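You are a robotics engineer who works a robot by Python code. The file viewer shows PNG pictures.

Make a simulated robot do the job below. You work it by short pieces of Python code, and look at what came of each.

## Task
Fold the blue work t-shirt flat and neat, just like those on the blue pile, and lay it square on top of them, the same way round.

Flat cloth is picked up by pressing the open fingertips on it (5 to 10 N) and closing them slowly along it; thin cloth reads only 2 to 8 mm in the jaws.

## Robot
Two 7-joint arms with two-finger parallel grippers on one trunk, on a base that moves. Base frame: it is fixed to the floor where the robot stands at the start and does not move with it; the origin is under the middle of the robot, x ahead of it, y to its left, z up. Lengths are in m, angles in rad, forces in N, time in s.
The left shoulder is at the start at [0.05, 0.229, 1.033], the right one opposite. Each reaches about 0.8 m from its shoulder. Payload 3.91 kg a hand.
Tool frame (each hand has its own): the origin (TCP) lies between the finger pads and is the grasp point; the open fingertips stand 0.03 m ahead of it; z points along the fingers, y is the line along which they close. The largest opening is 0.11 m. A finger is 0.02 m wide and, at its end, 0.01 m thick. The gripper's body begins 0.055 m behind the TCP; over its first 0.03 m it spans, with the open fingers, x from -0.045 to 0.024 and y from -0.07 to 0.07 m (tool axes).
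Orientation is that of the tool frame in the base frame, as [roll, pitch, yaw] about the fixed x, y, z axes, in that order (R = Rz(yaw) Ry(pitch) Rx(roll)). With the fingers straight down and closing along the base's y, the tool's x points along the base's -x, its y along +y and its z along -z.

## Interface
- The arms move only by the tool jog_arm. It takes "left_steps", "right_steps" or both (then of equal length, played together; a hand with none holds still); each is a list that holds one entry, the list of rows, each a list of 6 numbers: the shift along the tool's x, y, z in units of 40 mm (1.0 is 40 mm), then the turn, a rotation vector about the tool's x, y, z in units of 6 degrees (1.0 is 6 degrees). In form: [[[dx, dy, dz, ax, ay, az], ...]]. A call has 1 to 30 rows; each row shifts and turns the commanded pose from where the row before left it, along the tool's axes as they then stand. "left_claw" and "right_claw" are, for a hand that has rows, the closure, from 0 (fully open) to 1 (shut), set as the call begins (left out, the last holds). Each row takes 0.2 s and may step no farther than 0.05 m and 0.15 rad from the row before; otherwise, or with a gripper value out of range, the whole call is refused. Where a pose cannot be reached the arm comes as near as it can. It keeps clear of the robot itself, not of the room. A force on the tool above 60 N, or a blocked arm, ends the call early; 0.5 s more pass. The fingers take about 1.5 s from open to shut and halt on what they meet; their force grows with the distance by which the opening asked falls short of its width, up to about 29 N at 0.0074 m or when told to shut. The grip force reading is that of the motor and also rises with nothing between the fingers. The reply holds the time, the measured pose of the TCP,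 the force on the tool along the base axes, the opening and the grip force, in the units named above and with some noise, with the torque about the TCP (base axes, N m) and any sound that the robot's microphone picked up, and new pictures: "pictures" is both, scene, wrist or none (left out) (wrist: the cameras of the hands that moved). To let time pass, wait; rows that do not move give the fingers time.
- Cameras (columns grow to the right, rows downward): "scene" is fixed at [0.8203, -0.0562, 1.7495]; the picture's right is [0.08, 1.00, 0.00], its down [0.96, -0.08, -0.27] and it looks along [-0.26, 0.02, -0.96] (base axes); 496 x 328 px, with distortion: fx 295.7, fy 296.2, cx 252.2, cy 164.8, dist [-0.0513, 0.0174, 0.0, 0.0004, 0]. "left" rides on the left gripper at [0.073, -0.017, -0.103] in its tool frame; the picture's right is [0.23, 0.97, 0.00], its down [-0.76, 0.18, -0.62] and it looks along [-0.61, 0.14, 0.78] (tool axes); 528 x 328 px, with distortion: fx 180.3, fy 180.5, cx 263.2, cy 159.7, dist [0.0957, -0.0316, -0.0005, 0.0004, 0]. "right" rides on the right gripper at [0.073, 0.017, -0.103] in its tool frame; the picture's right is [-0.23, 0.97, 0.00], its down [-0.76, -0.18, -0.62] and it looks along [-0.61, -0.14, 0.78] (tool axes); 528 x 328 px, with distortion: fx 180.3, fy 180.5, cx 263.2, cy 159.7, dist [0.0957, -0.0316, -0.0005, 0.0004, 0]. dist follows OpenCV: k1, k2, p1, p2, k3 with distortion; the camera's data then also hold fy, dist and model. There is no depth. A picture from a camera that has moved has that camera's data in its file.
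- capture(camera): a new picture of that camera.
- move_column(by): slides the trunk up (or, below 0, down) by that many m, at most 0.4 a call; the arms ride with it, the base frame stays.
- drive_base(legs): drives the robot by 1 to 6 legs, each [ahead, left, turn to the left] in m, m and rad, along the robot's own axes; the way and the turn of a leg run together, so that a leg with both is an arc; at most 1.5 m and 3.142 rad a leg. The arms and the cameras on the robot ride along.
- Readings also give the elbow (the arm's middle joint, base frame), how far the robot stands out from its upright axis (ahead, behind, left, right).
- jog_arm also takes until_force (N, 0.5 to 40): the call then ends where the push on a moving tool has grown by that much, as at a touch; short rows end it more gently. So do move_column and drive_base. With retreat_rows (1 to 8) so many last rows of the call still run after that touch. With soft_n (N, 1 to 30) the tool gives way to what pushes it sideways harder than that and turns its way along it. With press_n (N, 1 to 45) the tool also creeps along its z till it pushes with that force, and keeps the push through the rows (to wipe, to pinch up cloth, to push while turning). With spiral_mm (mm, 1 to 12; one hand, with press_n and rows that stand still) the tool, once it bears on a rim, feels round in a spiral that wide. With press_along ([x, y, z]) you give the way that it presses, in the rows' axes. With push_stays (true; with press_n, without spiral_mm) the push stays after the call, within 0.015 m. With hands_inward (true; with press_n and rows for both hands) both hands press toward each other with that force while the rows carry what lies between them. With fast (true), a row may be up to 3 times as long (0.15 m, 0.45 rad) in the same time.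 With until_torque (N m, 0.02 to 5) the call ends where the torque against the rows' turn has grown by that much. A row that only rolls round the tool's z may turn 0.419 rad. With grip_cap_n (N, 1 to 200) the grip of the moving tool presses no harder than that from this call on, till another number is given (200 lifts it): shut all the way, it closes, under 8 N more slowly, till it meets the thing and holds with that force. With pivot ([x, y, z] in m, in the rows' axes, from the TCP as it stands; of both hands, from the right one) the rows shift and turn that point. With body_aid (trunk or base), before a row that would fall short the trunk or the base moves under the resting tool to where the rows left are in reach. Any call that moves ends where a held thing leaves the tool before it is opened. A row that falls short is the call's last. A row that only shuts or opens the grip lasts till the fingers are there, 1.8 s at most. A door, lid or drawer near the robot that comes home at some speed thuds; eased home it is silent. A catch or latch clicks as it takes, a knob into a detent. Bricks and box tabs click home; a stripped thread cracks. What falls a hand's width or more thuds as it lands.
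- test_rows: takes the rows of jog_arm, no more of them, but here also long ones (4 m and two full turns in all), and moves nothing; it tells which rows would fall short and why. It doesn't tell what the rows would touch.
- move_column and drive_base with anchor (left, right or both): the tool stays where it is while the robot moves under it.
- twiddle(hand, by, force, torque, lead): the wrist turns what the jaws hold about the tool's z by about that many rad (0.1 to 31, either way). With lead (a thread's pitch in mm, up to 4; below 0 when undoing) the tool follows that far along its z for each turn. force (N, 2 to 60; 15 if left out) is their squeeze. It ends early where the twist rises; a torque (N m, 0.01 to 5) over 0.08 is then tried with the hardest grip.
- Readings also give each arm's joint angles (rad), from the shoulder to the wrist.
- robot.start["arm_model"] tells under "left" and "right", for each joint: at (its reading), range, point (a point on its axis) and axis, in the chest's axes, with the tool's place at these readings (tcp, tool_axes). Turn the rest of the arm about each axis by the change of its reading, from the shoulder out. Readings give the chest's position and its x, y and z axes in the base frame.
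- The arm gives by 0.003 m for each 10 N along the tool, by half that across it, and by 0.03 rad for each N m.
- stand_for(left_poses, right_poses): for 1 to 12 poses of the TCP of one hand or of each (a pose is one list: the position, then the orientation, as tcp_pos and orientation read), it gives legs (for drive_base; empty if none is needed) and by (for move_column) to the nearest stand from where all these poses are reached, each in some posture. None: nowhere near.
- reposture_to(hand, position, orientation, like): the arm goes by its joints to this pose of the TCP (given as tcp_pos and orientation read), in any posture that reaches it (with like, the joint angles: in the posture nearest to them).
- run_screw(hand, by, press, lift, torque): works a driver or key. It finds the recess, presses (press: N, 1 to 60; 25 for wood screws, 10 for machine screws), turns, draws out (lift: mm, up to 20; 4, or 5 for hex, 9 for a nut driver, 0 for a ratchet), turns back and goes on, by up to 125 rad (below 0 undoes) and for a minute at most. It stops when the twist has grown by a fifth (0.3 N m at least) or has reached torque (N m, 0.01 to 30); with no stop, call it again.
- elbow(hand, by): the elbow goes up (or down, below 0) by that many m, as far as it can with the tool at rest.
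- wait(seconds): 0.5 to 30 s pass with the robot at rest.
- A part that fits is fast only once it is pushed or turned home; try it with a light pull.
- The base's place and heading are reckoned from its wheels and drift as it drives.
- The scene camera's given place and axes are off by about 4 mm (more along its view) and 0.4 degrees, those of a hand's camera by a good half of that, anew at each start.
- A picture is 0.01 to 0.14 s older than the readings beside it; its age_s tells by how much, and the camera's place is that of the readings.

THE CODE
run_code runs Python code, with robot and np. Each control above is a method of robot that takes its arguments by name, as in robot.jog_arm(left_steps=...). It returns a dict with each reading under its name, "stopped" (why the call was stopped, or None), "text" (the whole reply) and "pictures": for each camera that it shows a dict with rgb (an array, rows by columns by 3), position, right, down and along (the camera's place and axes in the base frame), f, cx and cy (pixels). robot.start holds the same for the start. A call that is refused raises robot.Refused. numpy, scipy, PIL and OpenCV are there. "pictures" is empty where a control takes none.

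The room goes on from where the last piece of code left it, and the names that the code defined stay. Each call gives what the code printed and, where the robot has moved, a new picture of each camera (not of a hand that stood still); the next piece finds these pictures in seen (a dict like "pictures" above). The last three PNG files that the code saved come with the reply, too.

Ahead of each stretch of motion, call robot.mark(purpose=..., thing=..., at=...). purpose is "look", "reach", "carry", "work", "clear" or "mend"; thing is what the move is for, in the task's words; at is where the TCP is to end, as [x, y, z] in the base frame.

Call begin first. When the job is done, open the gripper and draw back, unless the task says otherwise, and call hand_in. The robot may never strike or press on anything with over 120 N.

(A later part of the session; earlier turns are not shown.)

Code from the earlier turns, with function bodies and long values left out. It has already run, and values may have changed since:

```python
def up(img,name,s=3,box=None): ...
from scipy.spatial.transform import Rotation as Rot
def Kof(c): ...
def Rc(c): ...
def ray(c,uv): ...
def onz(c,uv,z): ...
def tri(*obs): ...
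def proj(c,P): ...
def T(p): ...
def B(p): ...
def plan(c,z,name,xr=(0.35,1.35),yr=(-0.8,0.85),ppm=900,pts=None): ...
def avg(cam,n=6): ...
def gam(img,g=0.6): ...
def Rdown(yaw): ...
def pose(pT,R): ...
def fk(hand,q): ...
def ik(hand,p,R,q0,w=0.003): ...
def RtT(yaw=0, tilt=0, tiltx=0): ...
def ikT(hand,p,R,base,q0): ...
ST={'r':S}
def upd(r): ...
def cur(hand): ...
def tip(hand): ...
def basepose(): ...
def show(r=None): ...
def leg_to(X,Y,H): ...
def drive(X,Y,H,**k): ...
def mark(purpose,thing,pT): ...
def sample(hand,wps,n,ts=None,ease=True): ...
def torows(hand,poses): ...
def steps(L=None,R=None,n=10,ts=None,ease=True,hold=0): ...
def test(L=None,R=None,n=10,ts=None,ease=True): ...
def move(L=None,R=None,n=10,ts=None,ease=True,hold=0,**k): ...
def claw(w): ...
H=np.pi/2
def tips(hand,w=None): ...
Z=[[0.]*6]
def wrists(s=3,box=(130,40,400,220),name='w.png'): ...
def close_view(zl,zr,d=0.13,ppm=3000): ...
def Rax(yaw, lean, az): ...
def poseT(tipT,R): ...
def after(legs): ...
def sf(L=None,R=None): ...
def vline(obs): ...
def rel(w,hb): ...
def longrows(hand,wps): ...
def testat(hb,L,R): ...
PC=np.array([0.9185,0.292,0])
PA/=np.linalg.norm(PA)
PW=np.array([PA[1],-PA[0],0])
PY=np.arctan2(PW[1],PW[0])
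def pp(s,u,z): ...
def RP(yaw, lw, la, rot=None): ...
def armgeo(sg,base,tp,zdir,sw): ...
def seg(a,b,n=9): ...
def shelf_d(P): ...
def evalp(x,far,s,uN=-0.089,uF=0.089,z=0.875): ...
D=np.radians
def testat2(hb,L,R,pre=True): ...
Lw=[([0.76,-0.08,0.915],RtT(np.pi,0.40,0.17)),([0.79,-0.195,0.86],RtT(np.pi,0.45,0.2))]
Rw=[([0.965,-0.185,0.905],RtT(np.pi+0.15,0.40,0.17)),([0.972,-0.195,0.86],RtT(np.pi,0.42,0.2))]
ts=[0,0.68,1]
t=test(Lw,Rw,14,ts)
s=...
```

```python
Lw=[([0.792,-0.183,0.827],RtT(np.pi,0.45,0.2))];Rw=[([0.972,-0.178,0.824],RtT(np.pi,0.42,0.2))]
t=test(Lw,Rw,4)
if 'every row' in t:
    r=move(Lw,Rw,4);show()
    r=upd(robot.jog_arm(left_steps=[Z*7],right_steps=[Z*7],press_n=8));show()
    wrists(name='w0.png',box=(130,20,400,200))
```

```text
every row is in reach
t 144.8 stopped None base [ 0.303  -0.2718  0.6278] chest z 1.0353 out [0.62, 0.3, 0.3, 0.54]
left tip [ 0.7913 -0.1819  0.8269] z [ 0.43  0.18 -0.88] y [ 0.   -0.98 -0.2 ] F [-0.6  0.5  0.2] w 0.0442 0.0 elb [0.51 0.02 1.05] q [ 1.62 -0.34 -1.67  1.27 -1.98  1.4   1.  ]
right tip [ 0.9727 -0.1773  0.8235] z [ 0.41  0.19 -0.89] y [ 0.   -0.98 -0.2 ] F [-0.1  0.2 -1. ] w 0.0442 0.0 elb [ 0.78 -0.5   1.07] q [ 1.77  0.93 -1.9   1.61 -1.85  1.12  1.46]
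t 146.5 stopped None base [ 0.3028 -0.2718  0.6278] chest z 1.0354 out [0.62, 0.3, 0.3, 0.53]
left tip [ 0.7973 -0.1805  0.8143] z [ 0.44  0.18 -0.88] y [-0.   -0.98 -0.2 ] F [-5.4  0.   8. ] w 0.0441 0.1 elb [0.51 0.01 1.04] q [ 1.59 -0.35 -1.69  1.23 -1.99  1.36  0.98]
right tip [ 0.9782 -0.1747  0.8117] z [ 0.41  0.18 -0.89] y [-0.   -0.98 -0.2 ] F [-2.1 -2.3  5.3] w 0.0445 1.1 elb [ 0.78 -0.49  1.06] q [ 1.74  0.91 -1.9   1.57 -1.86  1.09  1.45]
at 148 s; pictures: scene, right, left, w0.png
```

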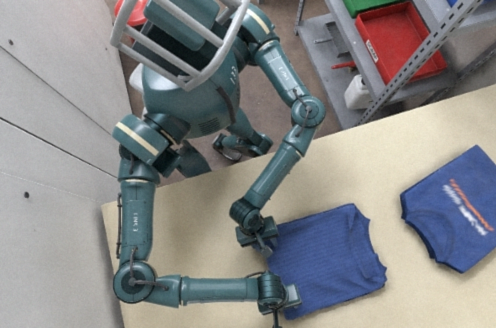

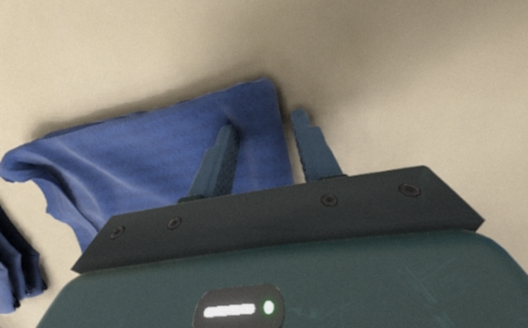

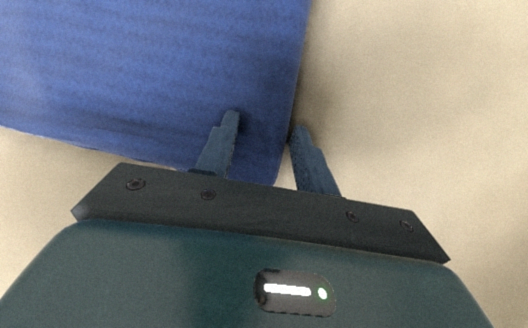

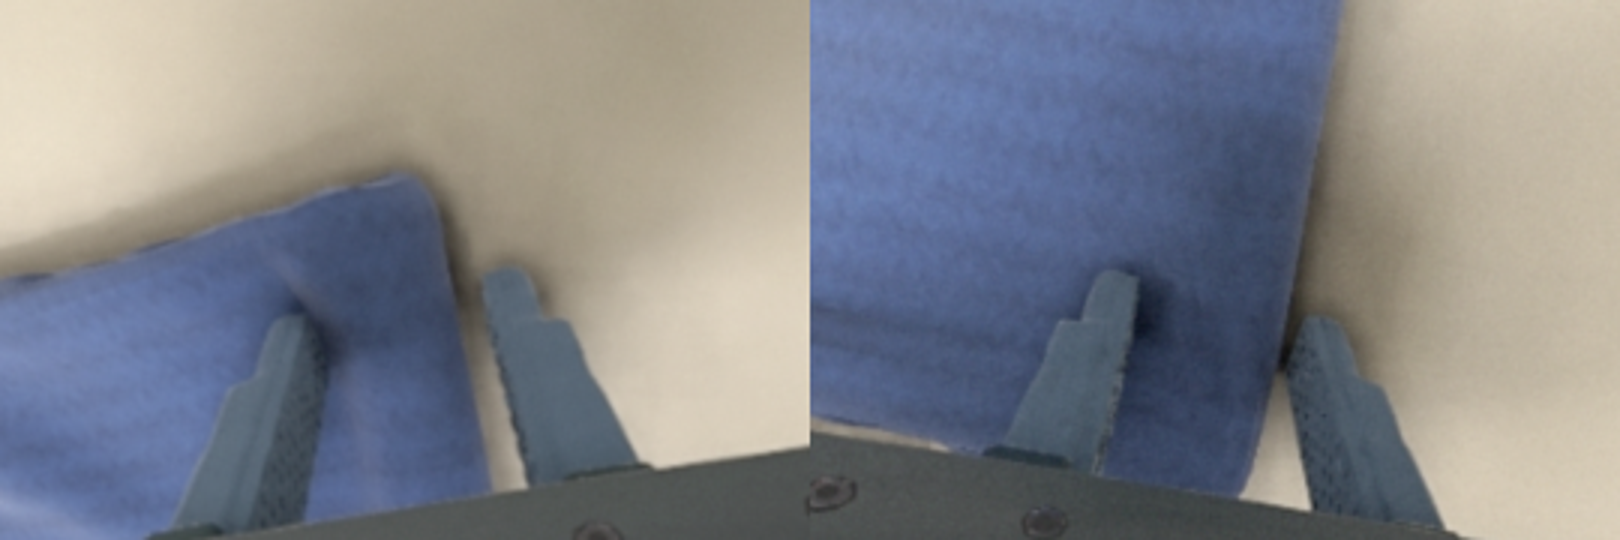

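```python
r=upd(robot.jog_arm(left_steps=[Z*3],right_steps=[Z*3],left_claw=1.0,right_claw=1.0,press_n=8));show()
wrists(box=(130,20,400,200))
s=avg('scene',4);_=plan(s,0.815,'plan.png',xr=(0.65,1.1),yr=(-0.35,0.3),ppm=2000)
```

```text
t 153.4 stopped None base [ 0.303  -0.2718  0.6278] chest z 1.0352 out [0.61, 0.3, 0.3, 0.53]
left tip [ 0.8001 -0.1785  0.8162] z [ 0.44  0.18 -0.88] y [ 0.   -0.98 -0.2 ] F [ 1.8  1.1 11.4] w 0.0076 27.5 elb [0.51 0.01 1.04] q [ 1.6  -0.36 -1.69  1.23 -2.    1.36  0.98]
right tip [ 0.98   -0.1715  0.8122] z [ 0.41  0.2  -0.89] y [ 0.   -0.98 -0.22] F [-2.4  1.   8.5] w 0.0072 29.0 elb [ 0.78 -0.49  1.06] q [ 1.74  0.91 -1.9   1.57 -1.86  1.08  1.45]
at 154 s; pictures: scene, right, left, w.png, plan.png
```

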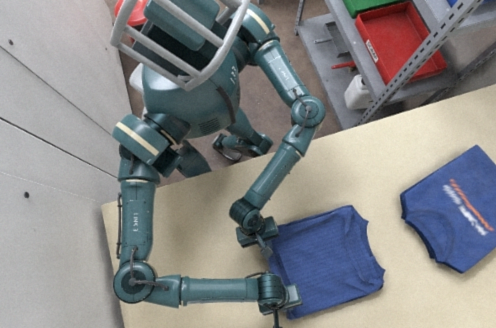

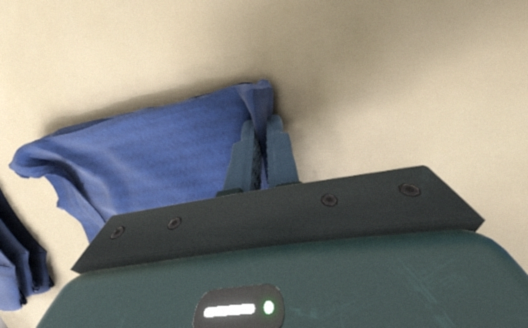

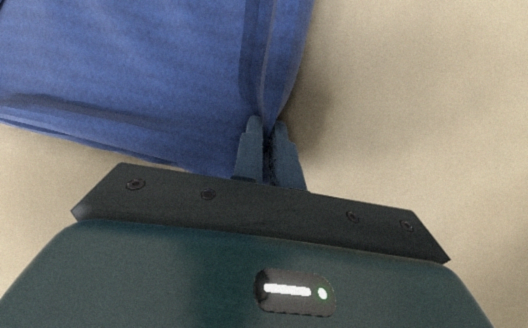

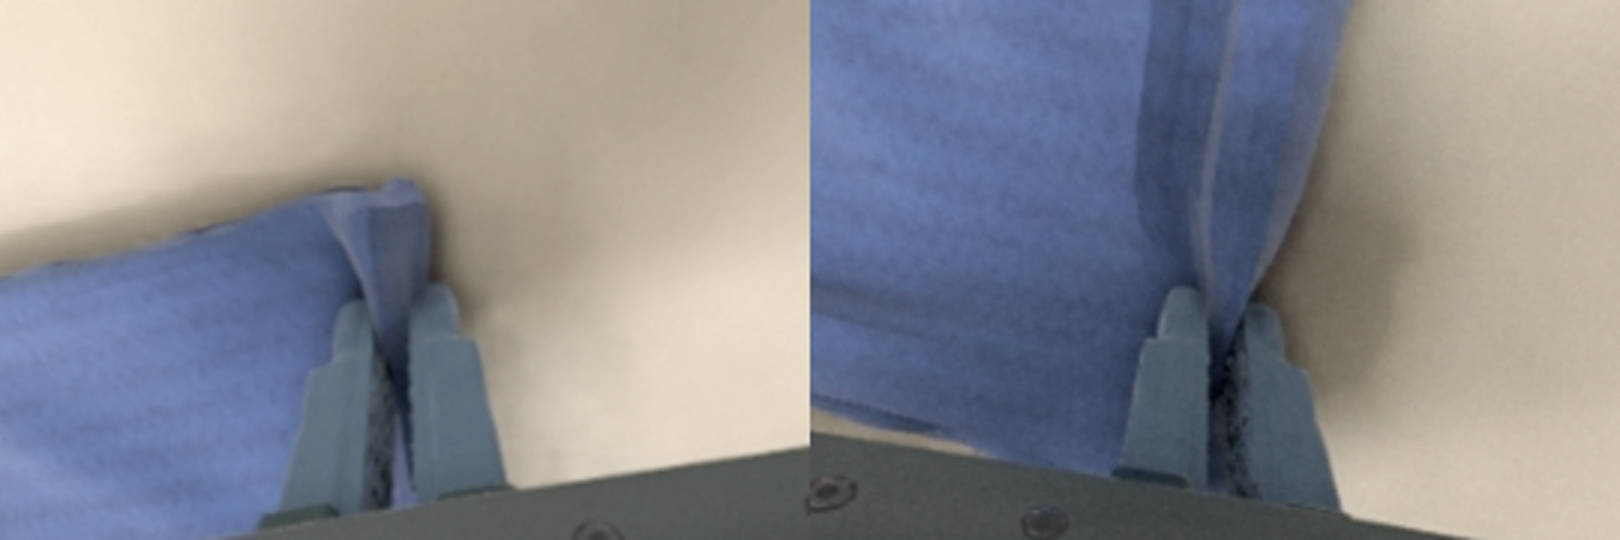

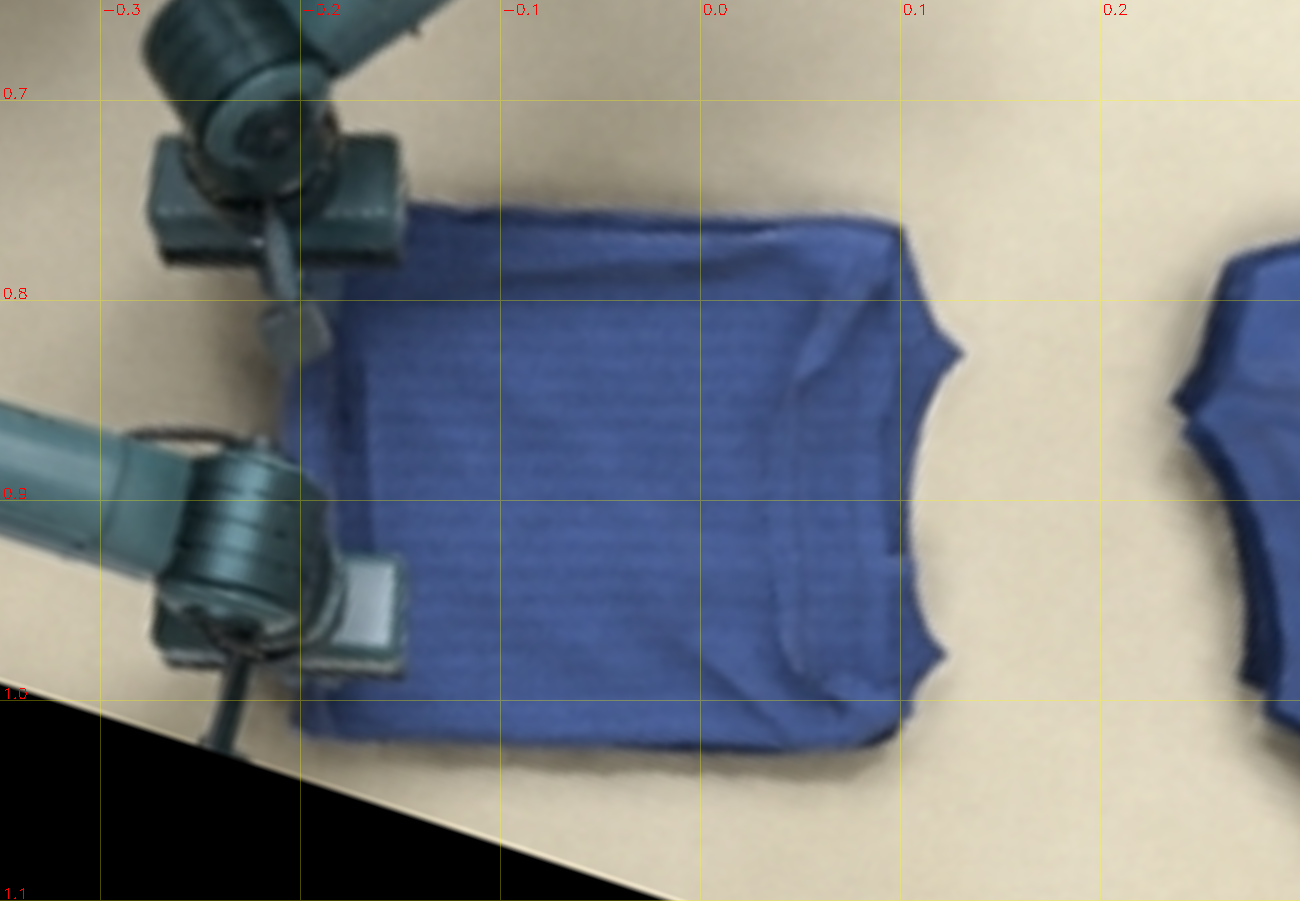

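```python
BF=(0.303,0.095,D(47))
def fromend(w,hb=BF,dz=0.0):
    p,R=rel(w,hb);return (p+[0,0,dz],R)
FL=(pp(0.255,-0.084,0.92),RP(np.pi,D(30),D(9)));FR=(pp(0.255,0.096,0.92),RP(np.pi,D(34),D(28)))
for sg,w in ((1,FL),(-1,FR)):
    for sw in (0,-0.8,-1.2,-1.57):
        g=armgeo(sg,(BF[0],BF[1],BF[2],1.135),w[0],w[1][:,2],sw)
        print(sg,sw,'D %.3f j2 %.2f'%(g[3],g[4]),'E',g[1].round(3),'shelf %.3f'%shelf_d(np.vstack([seg(g[0],g[1],30),seg(g[1],g[2],30)])))
print(fromend(FL)[0],fromend(FR)[0])
# whole path tested as if the trunk were 0.1 higher
L=[([0.80,-0.178,0.92],RtT(np.pi,0.45,0.2)),([0.805,-0.175,1.135],RtT(np.pi,0.55,0.15)),([0.825,-0.08,1.075],RtT(np.pi,0.55,0.15)),fromend(FL)]
R=[([0.98,-0.172,0.917],RtT(np.pi,0.42,0.2)),([0.985,-0.17,1.132],RtT(np.pi,0.5,0.2)),([1.005,-0.075,1.072],RtT(np.pi,0.53,0.3)),fromend(FR)]
sh=lambda W:[(np.array(p)-[0,0,0.1],Q) for p,Q in W]
print(robot.test_rows(left_steps=longrows('left',sh(L)),right_steps=longrows('right',sh(R)))['text'])
```

```text
1 0 D 0.541 j2 -0.00 E [0.382 0.514 1.121] shelf 0.000
1 -0.8 D 0.541 j2 -0.12 E [0.392 0.472 1.019] shelf 0.022
1 -1.2 D 0.541 j2 -0.26 E [0.406 0.426 0.989] shelf 0.069
1 -1.57 D 0.541 j2 -0.41 E [0.423 0.377 0.979] shelf 0.120
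-1 0 D 0.593 j2 0.13 E [0.743 0.173 1.108] shelf 0.455
-1 -0.8 D 0.593 j2 0.06 E [0.722 0.182 1.054] shelf 0.442
-1 -1.2 D 0.593 j2 -0.02 E [0.701 0.196 1.038] shelf 0.426
-1 -1.57 D 0.593 j2 -0.11 E [0.678 0.212 1.033] shelf 0.405
[0.8521 0.0557 0.92  ] [1.032  0.0619 0.92  ]
every row is in reach
at 154 s; pictures: scene
```

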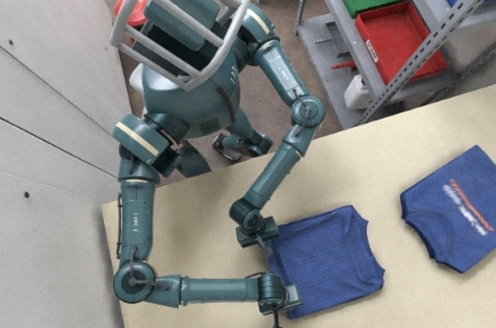

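```python
mark('carry','blue work t-shirt',list(pp(0.26,0,0.905)))
r=upd(robot.move_column(by=0.10));show()
wrists(name='w0.png',box=(100,0,400,200),s=2)
Lw=[([0.805,-0.176,1.138],RtT(np.pi,0.55,0.15))];Rw=[([0.986,-0.170,1.134],RtT(np.pi,0.5,0.2))]
t=test(Lw,Rw,10)
if 'every row' in t and min(r['left_gripper_width'],r['right_gripper_width'])>0.005:
    r=move(Lw,Rw,10,hold=3);show()
    up(gam(avg('scene',1)['rgb'],0.8),'s.png',6,(200,150,420,328))
    wrists(box=(60,0,460,220),s=2)
```

```text
t 156.1 stopped None base [ 0.303  -0.2718  0.6278] chest z 1.1312 out [0.61, 0.3, 0.3, 0.53]
left tip [ 0.7999 -0.1787  0.9099] z [ 0.43  0.18 -0.88] y [-0.   -0.98 -0.2 ] F [-0.2  0.6 -0.2] w 0.0067 25.5 elb [0.51 0.01 1.14] q [ 1.6  -0.36 -1.69  1.23 -1.98  1.36  0.98]
right tip [ 0.9807 -0.1735  0.9046] z [ 0.41  0.19 -0.89] y [-0.   -0.98 -0.2 ] F [-0.3  0.2 -1.3] w 0.007 28.8 elb [ 0.78 -0.49  1.16] q [ 1.74  0.9  -1.91  1.57 -1.85  1.08  1.45]
every row is in reach
t 158.9 stopped None base [ 0.303  -0.2718  0.6278] chest z 1.1343 out [0.62, 0.3, 0.3, 0.51]
left tip [ 0.804  -0.1757  1.1383] z [ 0.53  0.13 -0.84] y [ 0.   -0.99 -0.15] F [ 0.   0.9 -0.7] w 0.0067 25.1 elb [0.49 0.01 1.25] q [ 1.96 -0.32 -1.35  1.14 -1.79  1.54  0.8 ]
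right tip [ 0.9858 -0.1698  1.1351] z [ 0.48  0.17 -0.86] y [-0.   -0.98 -0.2 ] F [-0.2  0.2 -1.6] w 0.007 29.2 elb [ 0.77 -0.47  1.24] q [ 2.08  0.81 -1.74  1.4  -1.67  1.48  1.25]
at 160 s; pictures: scene, right, left, w0.png, s.png, w.png
```

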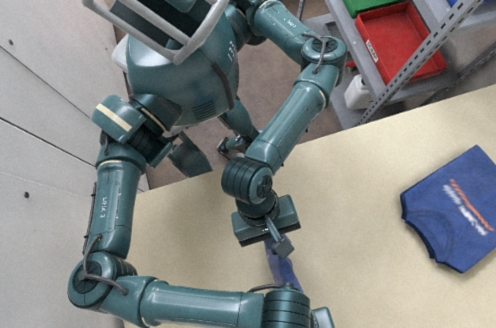

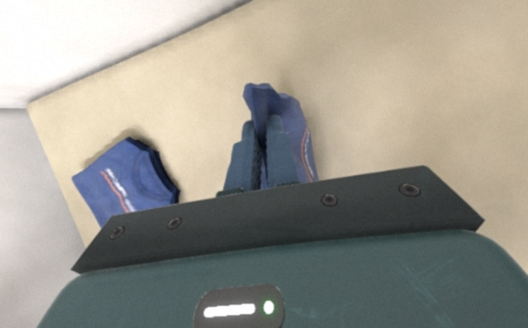

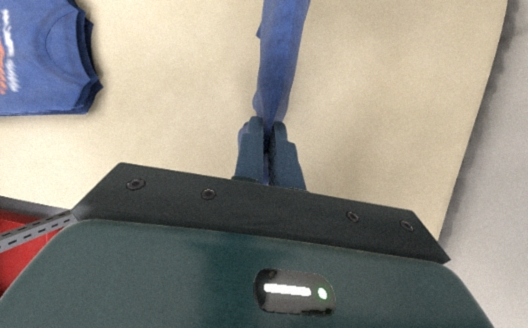

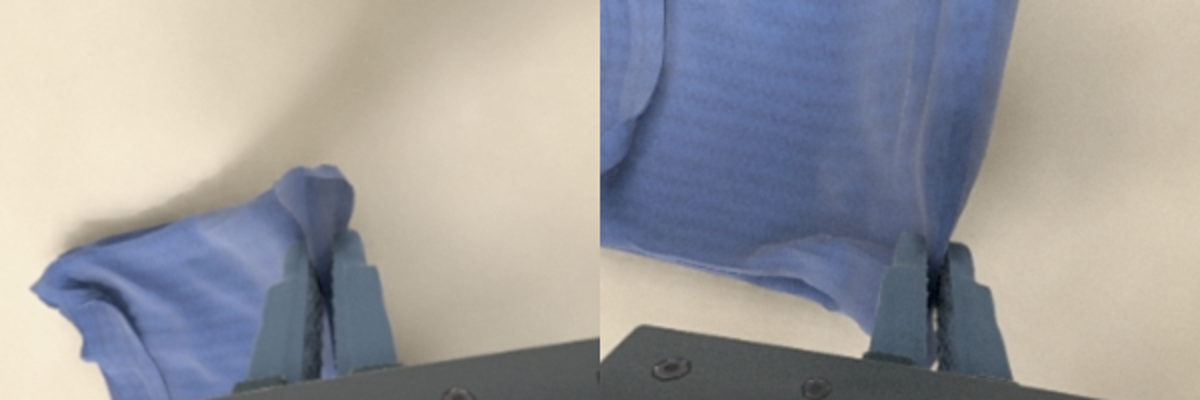

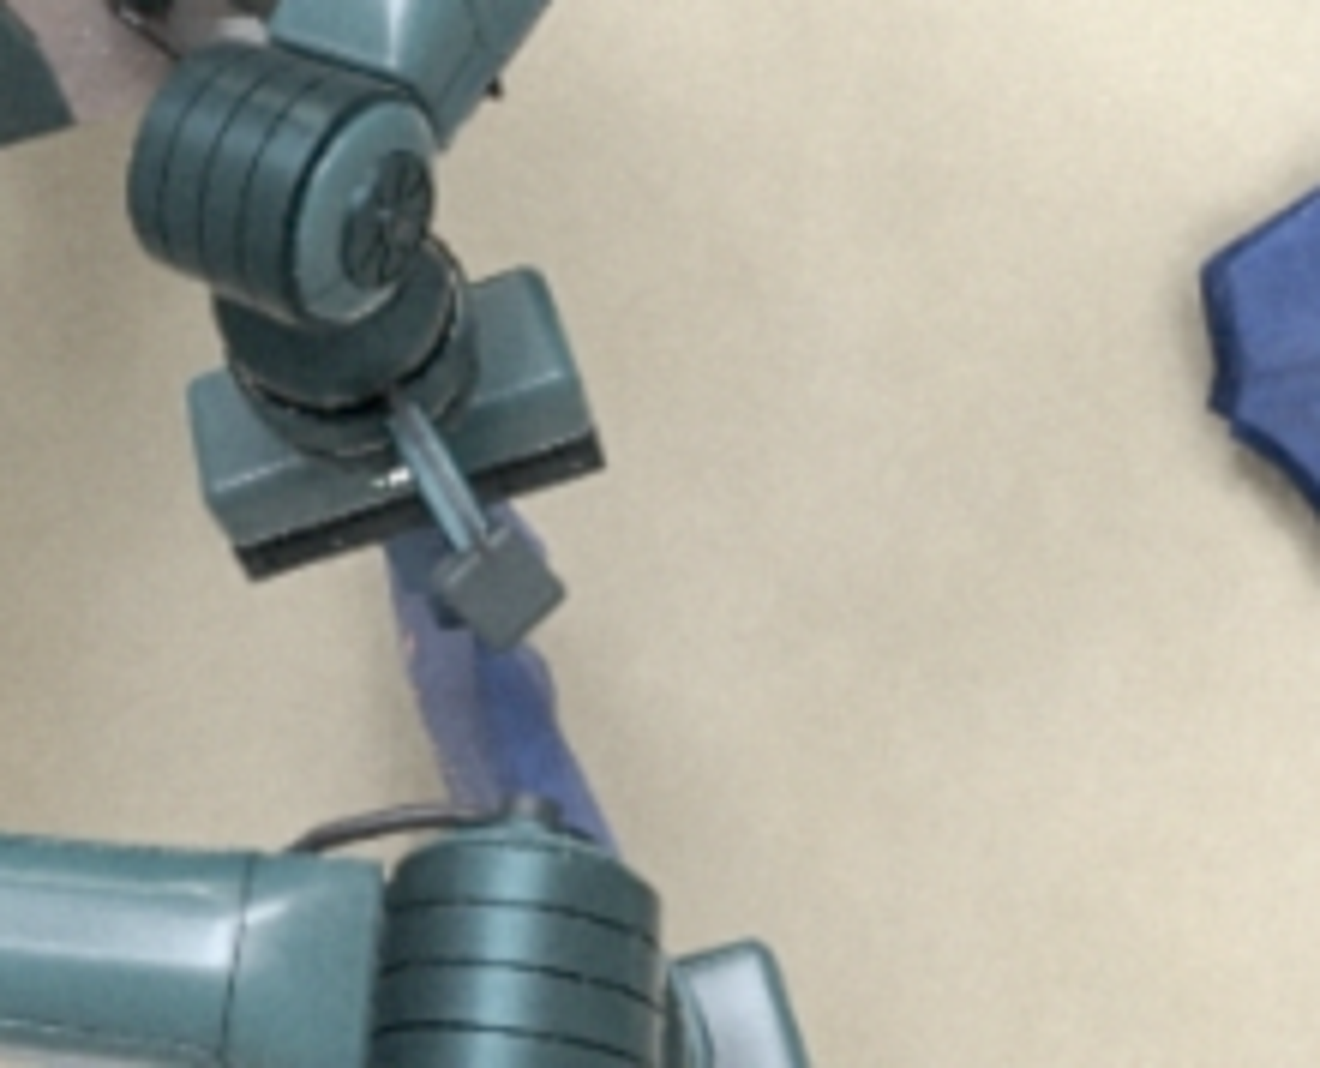

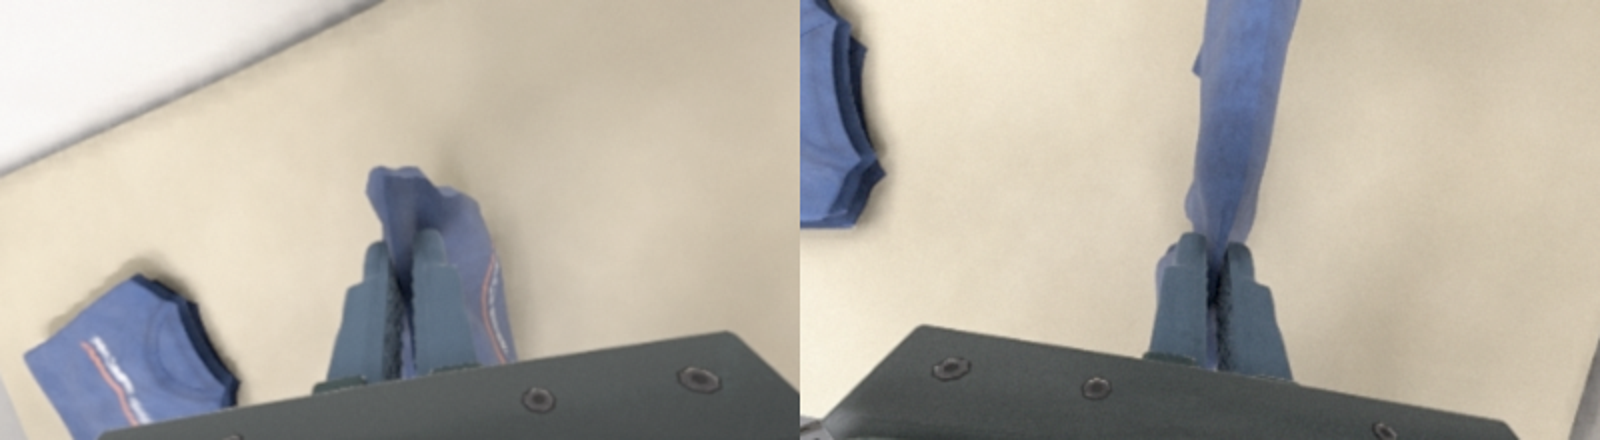

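```python
FL=(pp(0.255,-0.085,0.952),RP(np.pi,D(27),D(11)));FR=(pp(0.255,0.096,0.949),RP(np.pi,D(33),D(27)))
Lw=[([0.821,-0.085,1.088],RtT(np.pi,0.53,0.16)),fromend(FL)]
Rw=[([1.002,-0.079,1.085],RtT(np.pi,0.53,0.3)),fromend(FR)]
ts=[0,0.36,1]
t=test(Lw,Rw,14,ts)
if 'every row' in t:
    r=move(Lw,Rw,14,ts);show()
    s=avg('scene',3);up(gam(s['rgb'],0.8),'s.png',6,(200,150,420,328))
    wrists(box=(60,0,460,220),s=2)
```

```text
every row is in reach
t 163.0 stopped None base [ 0.303  -0.2718  0.6278] chest z 1.134 out [0.79, 0.3, 0.3, 0.34]
left tip [0.8509 0.055  0.9514] z [ 0.45  0.18 -0.88] y [ 0.03 -0.98 -0.19] F [ 0.3  0.8 -0.4] w 0.0067 25.0 elb [0.47 0.12 1.14] q [ 1.59  0.01 -1.57  1.05 -1.92  1.23  0.46]
right tip [1.0329 0.0619 0.949 ] z [ 0.53  0.4  -0.75] y [ 0.03 -0.89 -0.45] F [-1.   0.1 -1.5] w 0.0069 28.5 elb [ 0.76 -0.28  1.14] q [ 1.59  0.21 -1.74  0.66 -1.81  0.84  1.35]
at 163 s; pictures: scene, right, left, s.png, w.png
```

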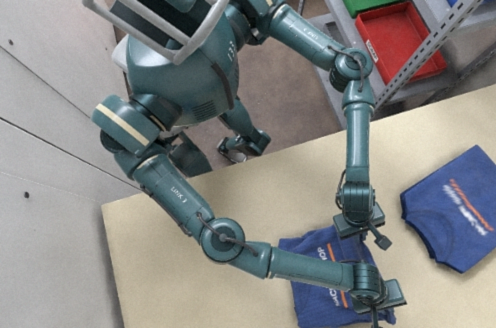

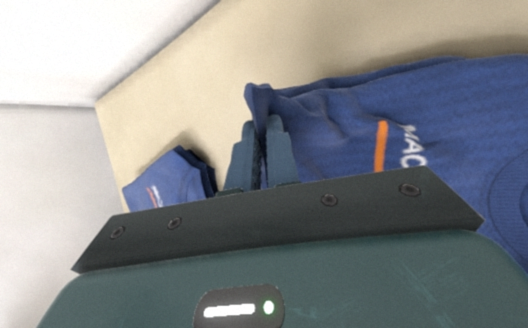

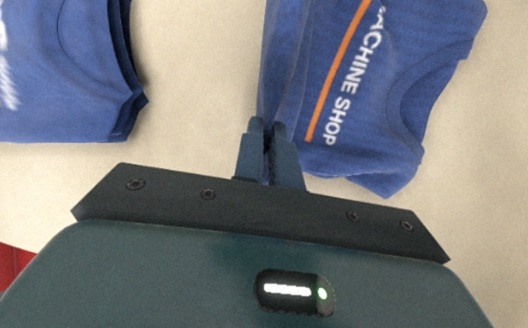

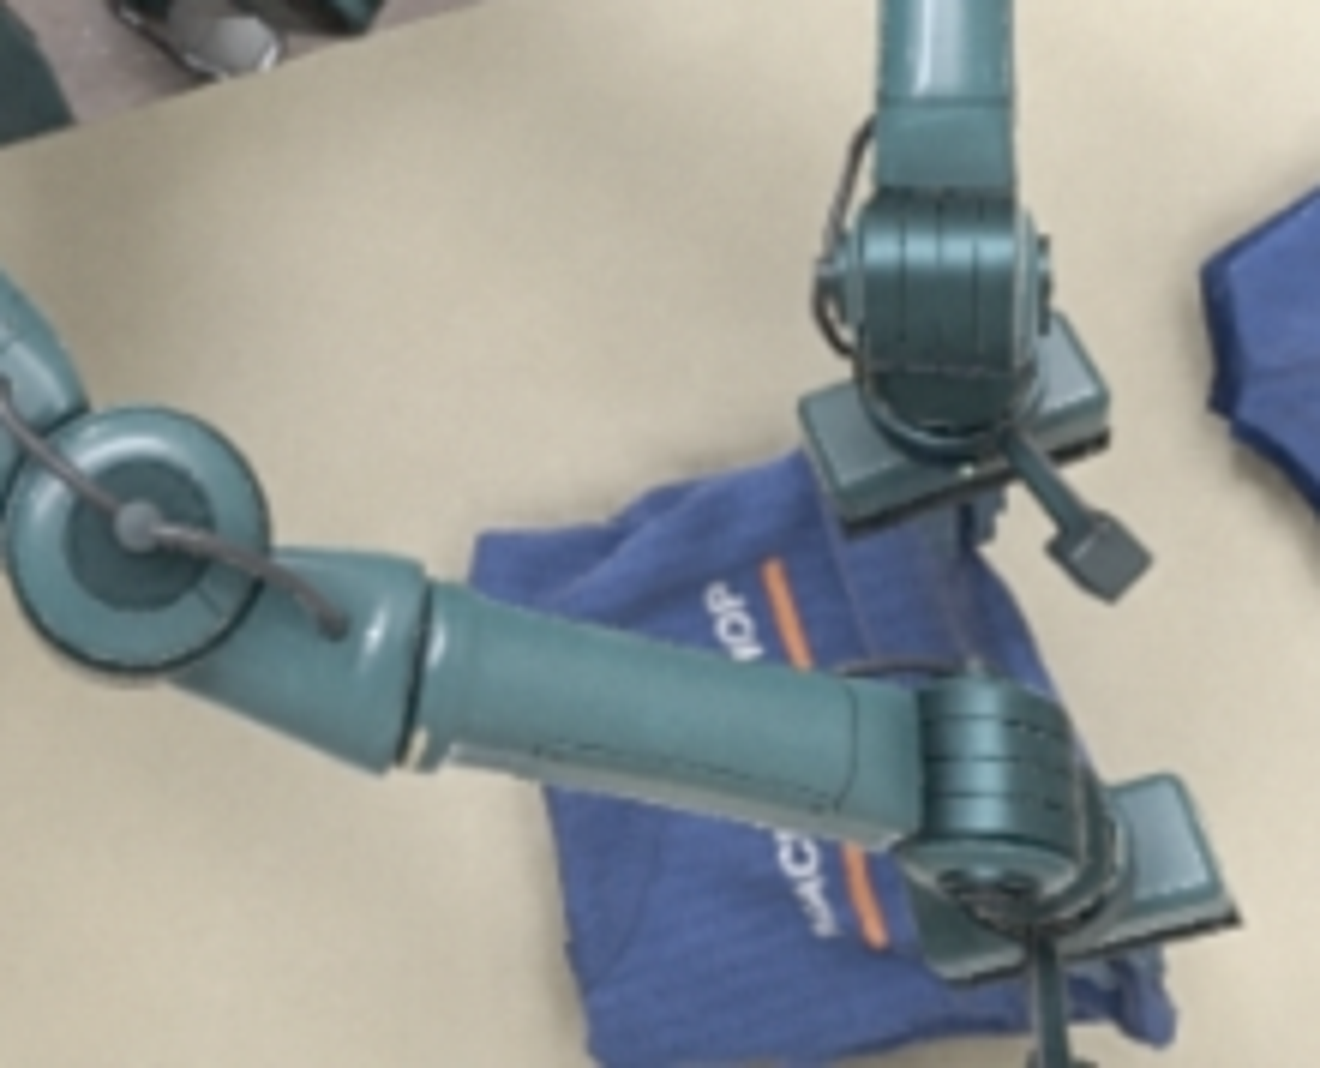

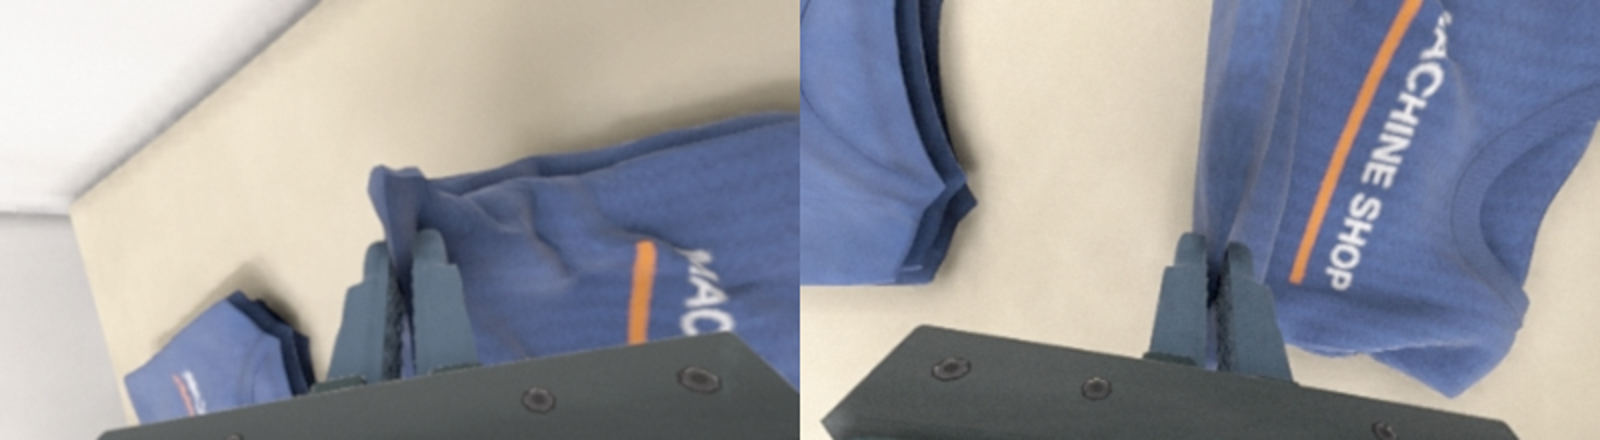

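```python
show()
print(ST['r'].keys())
print(ST['r']['text'])
```

```text
t 163.0 stopped None base [ 0.303  -0.2718  0.6278] chest z 1.134 out [0.79, 0.3, 0.3, 0.34]
left tip [0.8509 0.055  0.9514] z [ 0.45  0.18 -0.88] y [ 0.03 -0.98 -0.19] F [ 0.3  0.8 -0.4] w 0.0067 25.0 elb [0.47 0.12 1.14] q [ 1.59  0.01 -1.57  1.05 -1.92  1.23  0.46]
right tip [1.0329 0.0619 0.949 ] z [ 0.53  0.4  -0.75] y [ 0.03 -0.89 -0.45] F [-1.   0.1 -1.5] w 0.0069 28.5 elb [ 0.76 -0.28  1.14] q [ 1.59  0.21 -1.74  0.66 -1.81  0.84  1.35]
dict_keys(['stopped', 'text', 'clock', 'left_tcp_pos', 'left_orientation', 'left_ft_force', 'left_torque', 'left_gripper_width', 'left_finger_force', 'left_joint angles', 'left_elbow', 'right_tcp_pos', 'right_orientation', 'right_ft_force', 'right_torque', 'right_gripper_width', 'right_finger_force', 'right_joint angles', 'right_elbow', "left joints allow a turn about the tool's z of", "right joints allow a turn about the tool's z of", 'trunk travel left (down, up)', 'robot x, y, heading', 'stands out', 'chest position', 'chest axes', 'pictures'])
clock: 163.0
left_tcp_pos: [0.8053, 0.2354, 0.9777]
left_orientation: [-2.932, -0.459, 0.164]
left_ft_force: [0.1, 0.8, -0.4]
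left_torque: [-0.07, -0.12, -0.09]
left_gripper_width: 0.0067
left_finger_force: 25.0
left_joint angles: [1.593, 0.01, -1.573, 1.051, -1.922, 1.234, 0.456]
left_elbow: [0.4318, 0.2171, 1.141]
right_tcp_pos: [0.9801, 0.2758, 0.9714]
right_orientation: [-2.595, -0.508, -0.03]
right_ft_force: [-1.0, -0.1, -1.5]
right_torque: [0.08, -0.01, -0.01]
right_gripper_width: 0.0069
right_finger_force: 28.5
right_joint angles: [1.59, 0.213, -1.742, 0.661, -1.812, 0.841, 1.347]
right_elbow: [0.799, -0.1029, 1.137]
left joints allow a turn about the tool's z of: [3.491, -2.967]
right joints allow a turn about the tool's z of: [1.571, -4.363]
trunk travel left (down, up): [-0.354, 0.149]
robot x, y, heading: [0.3561, -0.1973, 0.853]
stands out: [0.79, 0.3, 0.3, 0.34]
chest position: [0.3577, -0.1942, 1.134]
chest axes: [[0.6523, 0.758, -0.0001], [-0.758, 0.6523, 0.0], [0.0001, 0.0, 1.0]]
at 163 s; pictures: none, as the robot has not moved
```

```python
sc=avg('scene',6)
up(sc['rgb'],'s.png',3)
plan(sc,0.815,'p.png',xr=(0.5,1.3),yr=(-0.5,0.75),ppm=1000)
a=avg('right',3)['rgb'];b=avg('left',3)['rgb']
up(gam(np.hstack([a,b]),0.75),'w.png',2)
print(BF, FL, FR, PA, PW, PY, PC)
```

```text
(0.303, 0.095, np.float64(0.8203047484373349)) (array([0.7783, 0.5213, 0.952 ]), array([[ 0.8876,  0.2209,  0.4041],
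       [ 0.1161, -0.9564,  0.2678],
       [ 0.4456, -0.1908, -0.8746]])) (array([0.9546, 0.5621, 0.949 ]), array([[ 0.8728,  0.2005,  0.445 ],
       [-0.0521, -0.8681,  0.4936],
       [ 0.4853, -0.454 , -0.7473]])) [-0.2251  0.9743  0.    ] [0.9743 0.2251 0.    ] 0.2270237861921031 [0.9185 0.292  0.    ]
at 163 s; pictures: s.png, p.png
```

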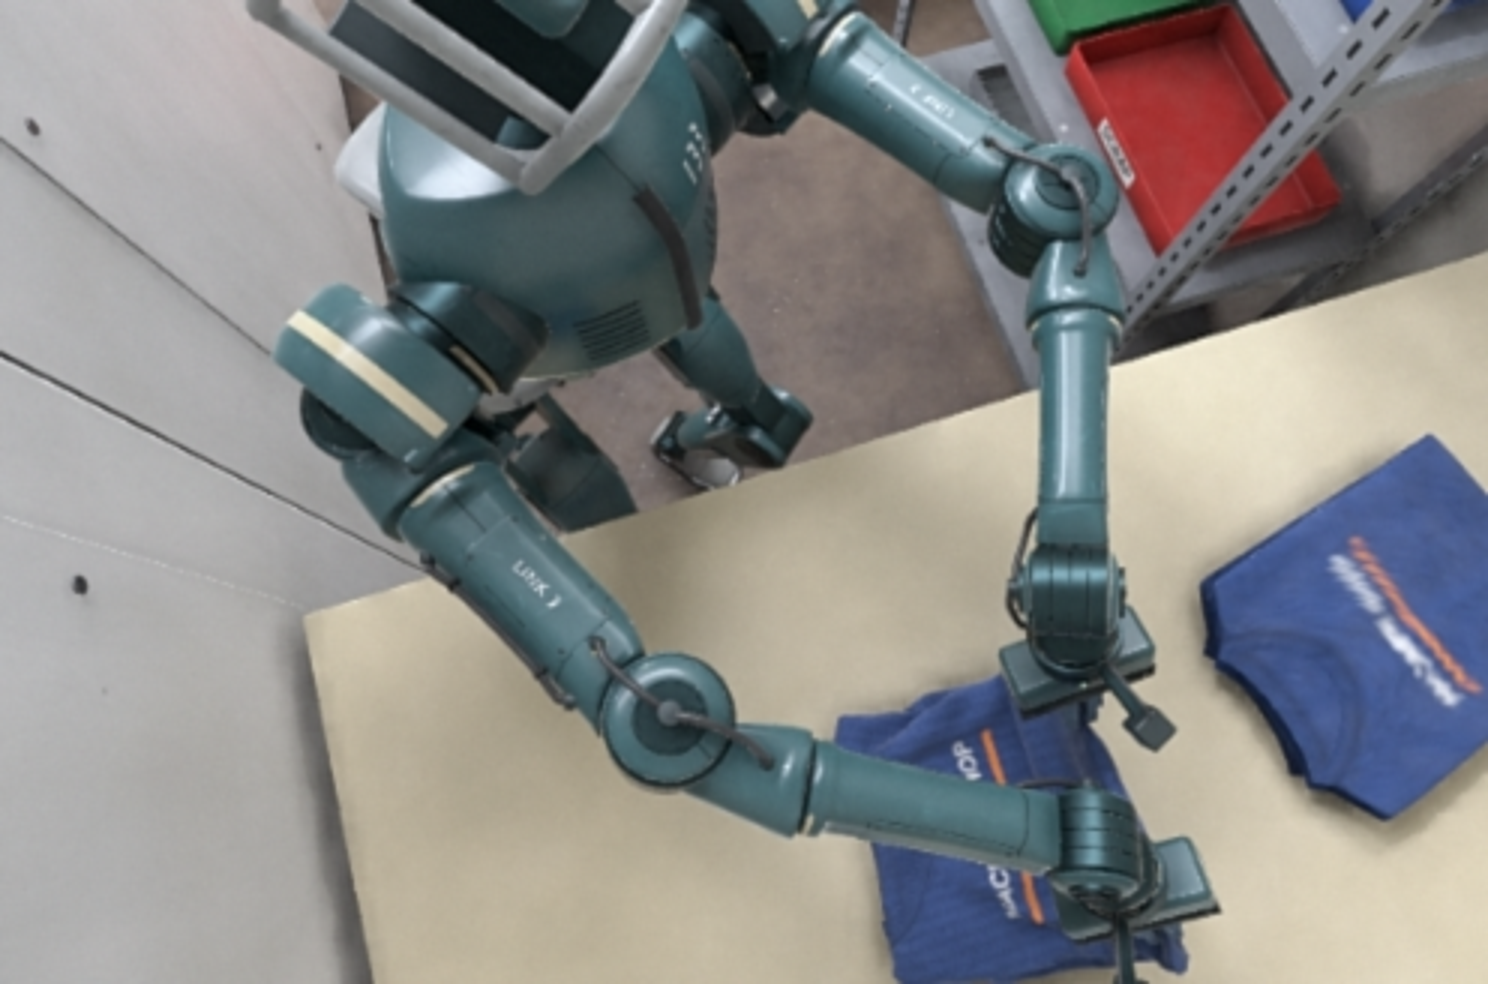

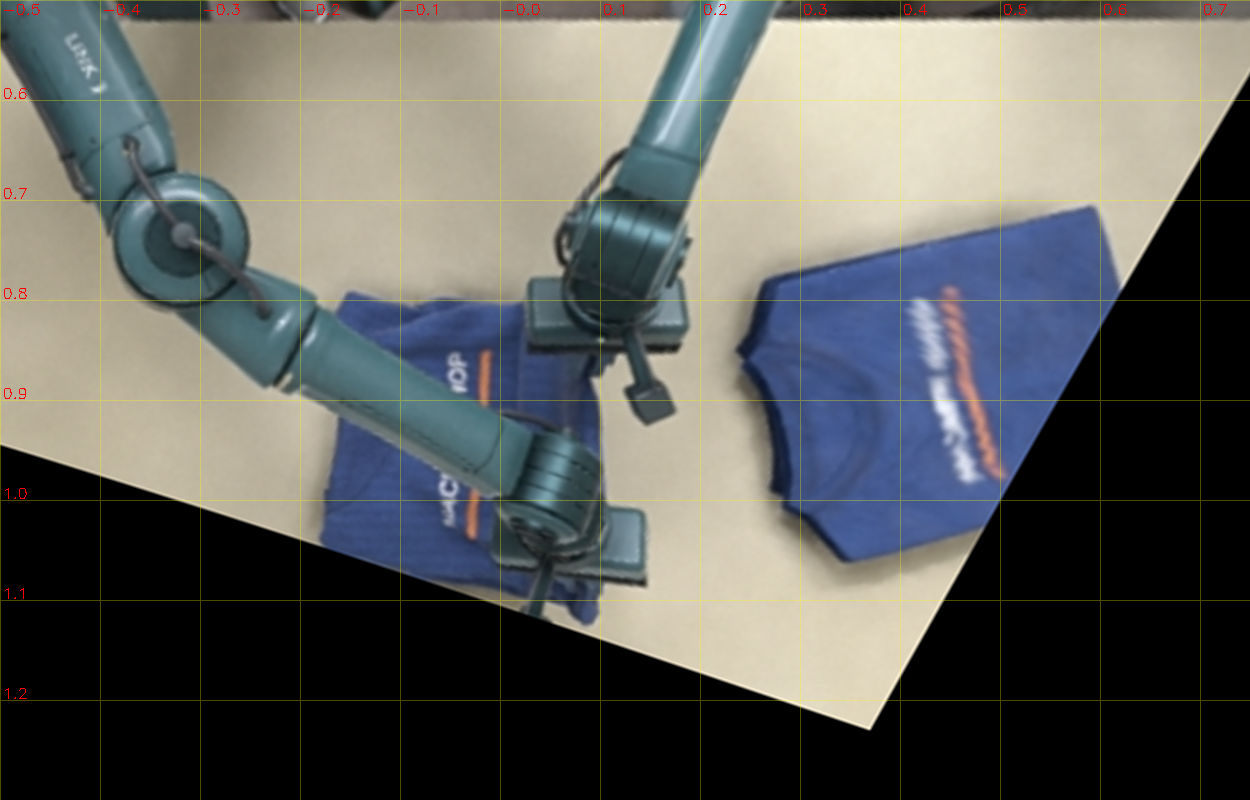

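```python
import os
print(os.getcwd(), os.path.exists('w.png'))
a=avg('right',3)['rgb'];b=avg('left',3)['rgb']
up(gam(a,0.7),'wr1.png',2);up(gam(b,0.7),'wl1.png',2)
up(gam(sc['rgb'],0.75),'s2.png',8,(260,200,420,328))
```

```text
/workdir/runs/start0 True
at 163 s; pictures: wr1.png, wl1.png, s2.png
```

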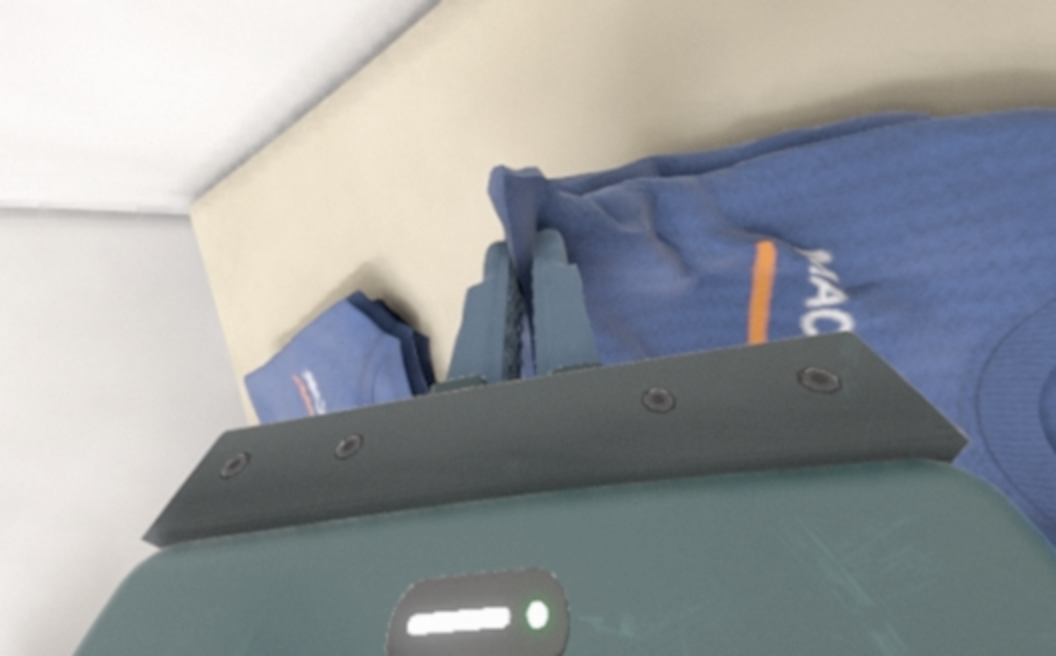

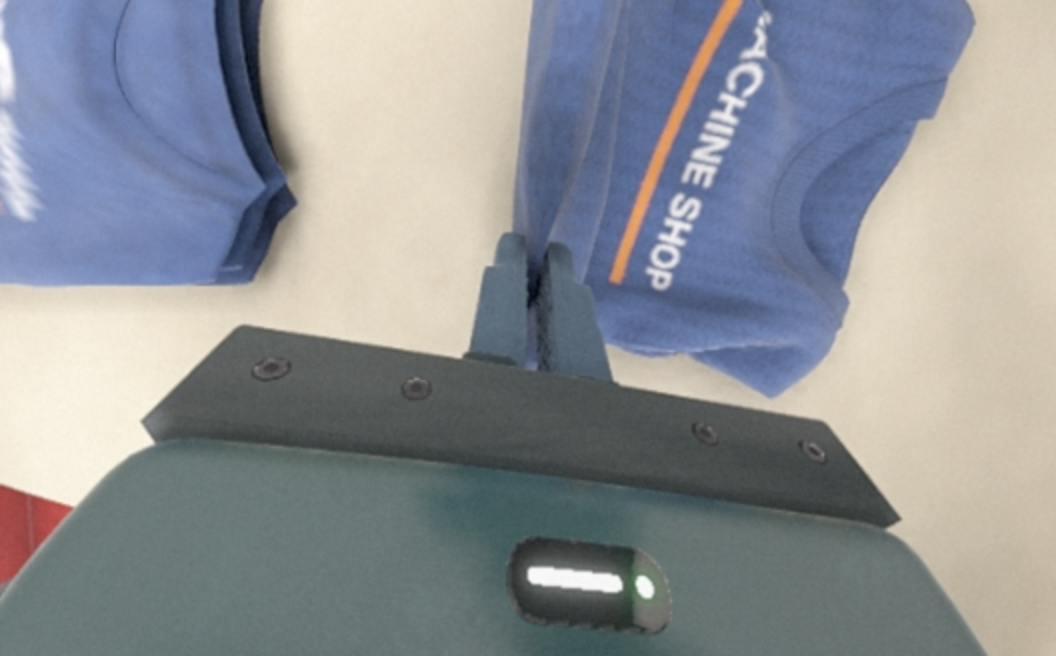

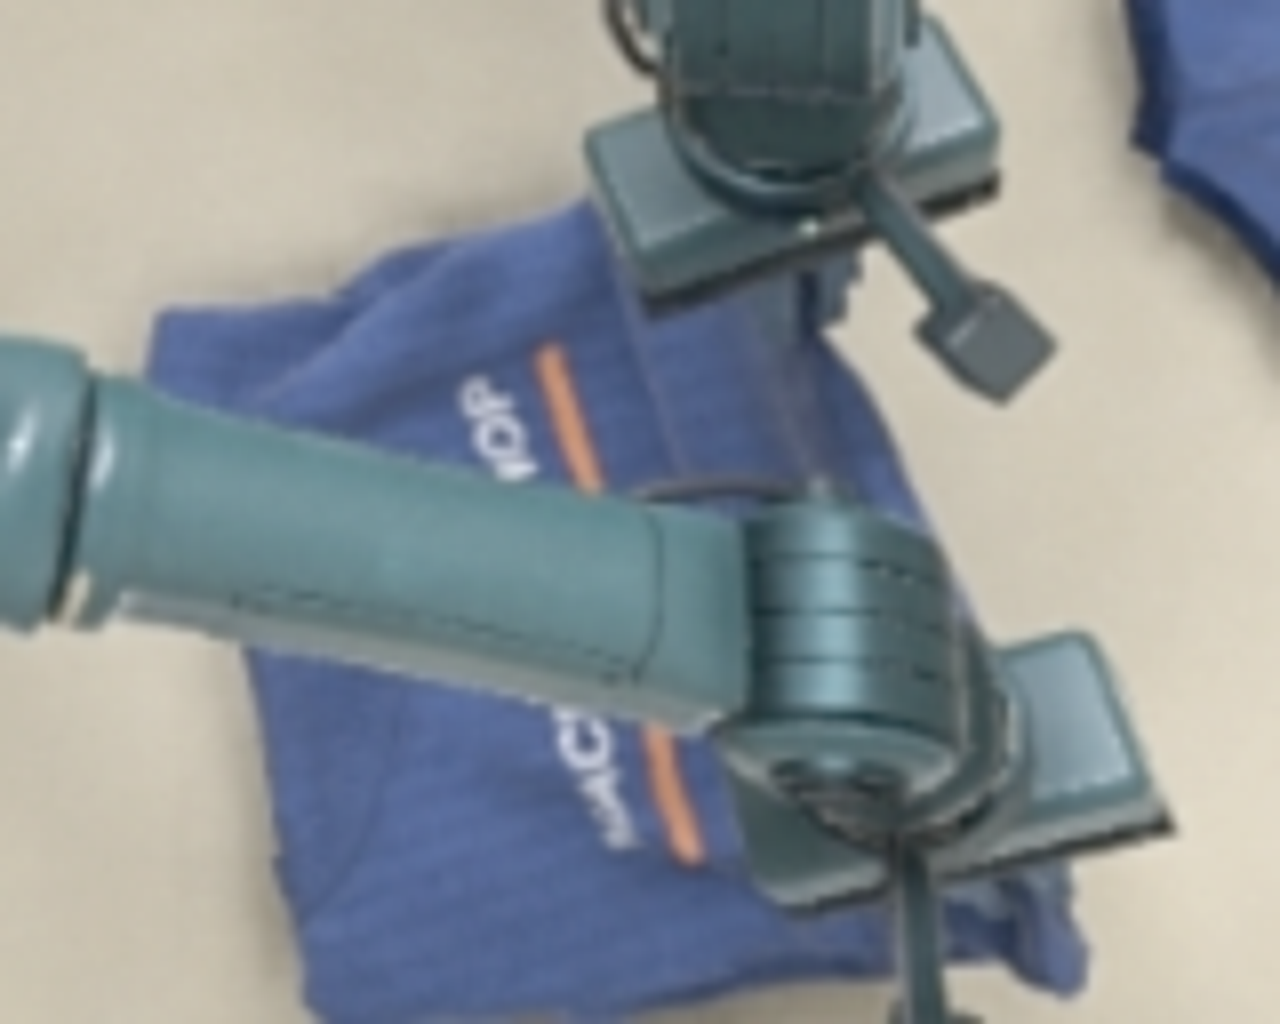

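```python
mark('carry',None,FL[0]) if False else None
robot.mark(purpose='carry',thing='blue work t-shirt',at=[float(x) for x in B(pp(0.27,-0.085,0.905))])
r=upd(robot.elbow(hand='left',by=-0.18));show()
def toB(p,hb):
    b=basepose();Rr=Rot.from_euler('z',hb[2]-b[2]).as_matrix()
    return Rr@(np.array(p,float)-[b[0],b[1],0])+[hb[0],hb[1],0]
def leftarm_at(hb):
    E=T(ST['r']['left_elbow']);b=basepose()
    Sh=Rot.from_euler('z',b[2]).as_matrix()@np.array([0.05,0.229,0])+[b[0],b[1],ST['r']['chest position'][2]]
    p,R=cur('left');W=p-0.19*R[:,2]
    Sh,E,W=[toB(x,hb) for x in (Sh,E,W)]
    P=np.vstack([np.linspace(Sh,E,20),np.linspace(E,W,20)])
    return Sh,E,W,shelf_d(P)
print(leftarm_at(BF))
```

```text
t 164.9 stopped None base [ 0.303  -0.2718  0.6278] chest z 1.134 out [0.79, 0.3, 0.3, 0.34]
left tip [0.8509 0.055  0.9513] z [ 0.44  0.18 -0.88] y [ 0.03 -0.98 -0.19] F [ 0.4  0.6 -0.5] w 0.0067 25.5 elb [0.48 0.05 1.02] q [ 1.14 -0.21 -0.69  1.05 -2.79  1.6   0.09]
right tip [1.0326 0.0619 0.9489] z [ 0.53  0.4  -0.75] y [ 0.03 -0.89 -0.45] F [-0.6  0.1 -1.7] w 0.0069 28.9 elb [ 0.76 -0.28  1.14] q [ 1.59  0.22 -1.73  0.66 -1.82  0.85  1.35]
(array([0.1696, 0.2877, 1.134 ]), array([0.4155, 0.4437, 1.023 ]), array([0.6901, 0.4629, 1.1444]), np.float64(0.05831045277330888))
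at 165 s; pictures: scene
```

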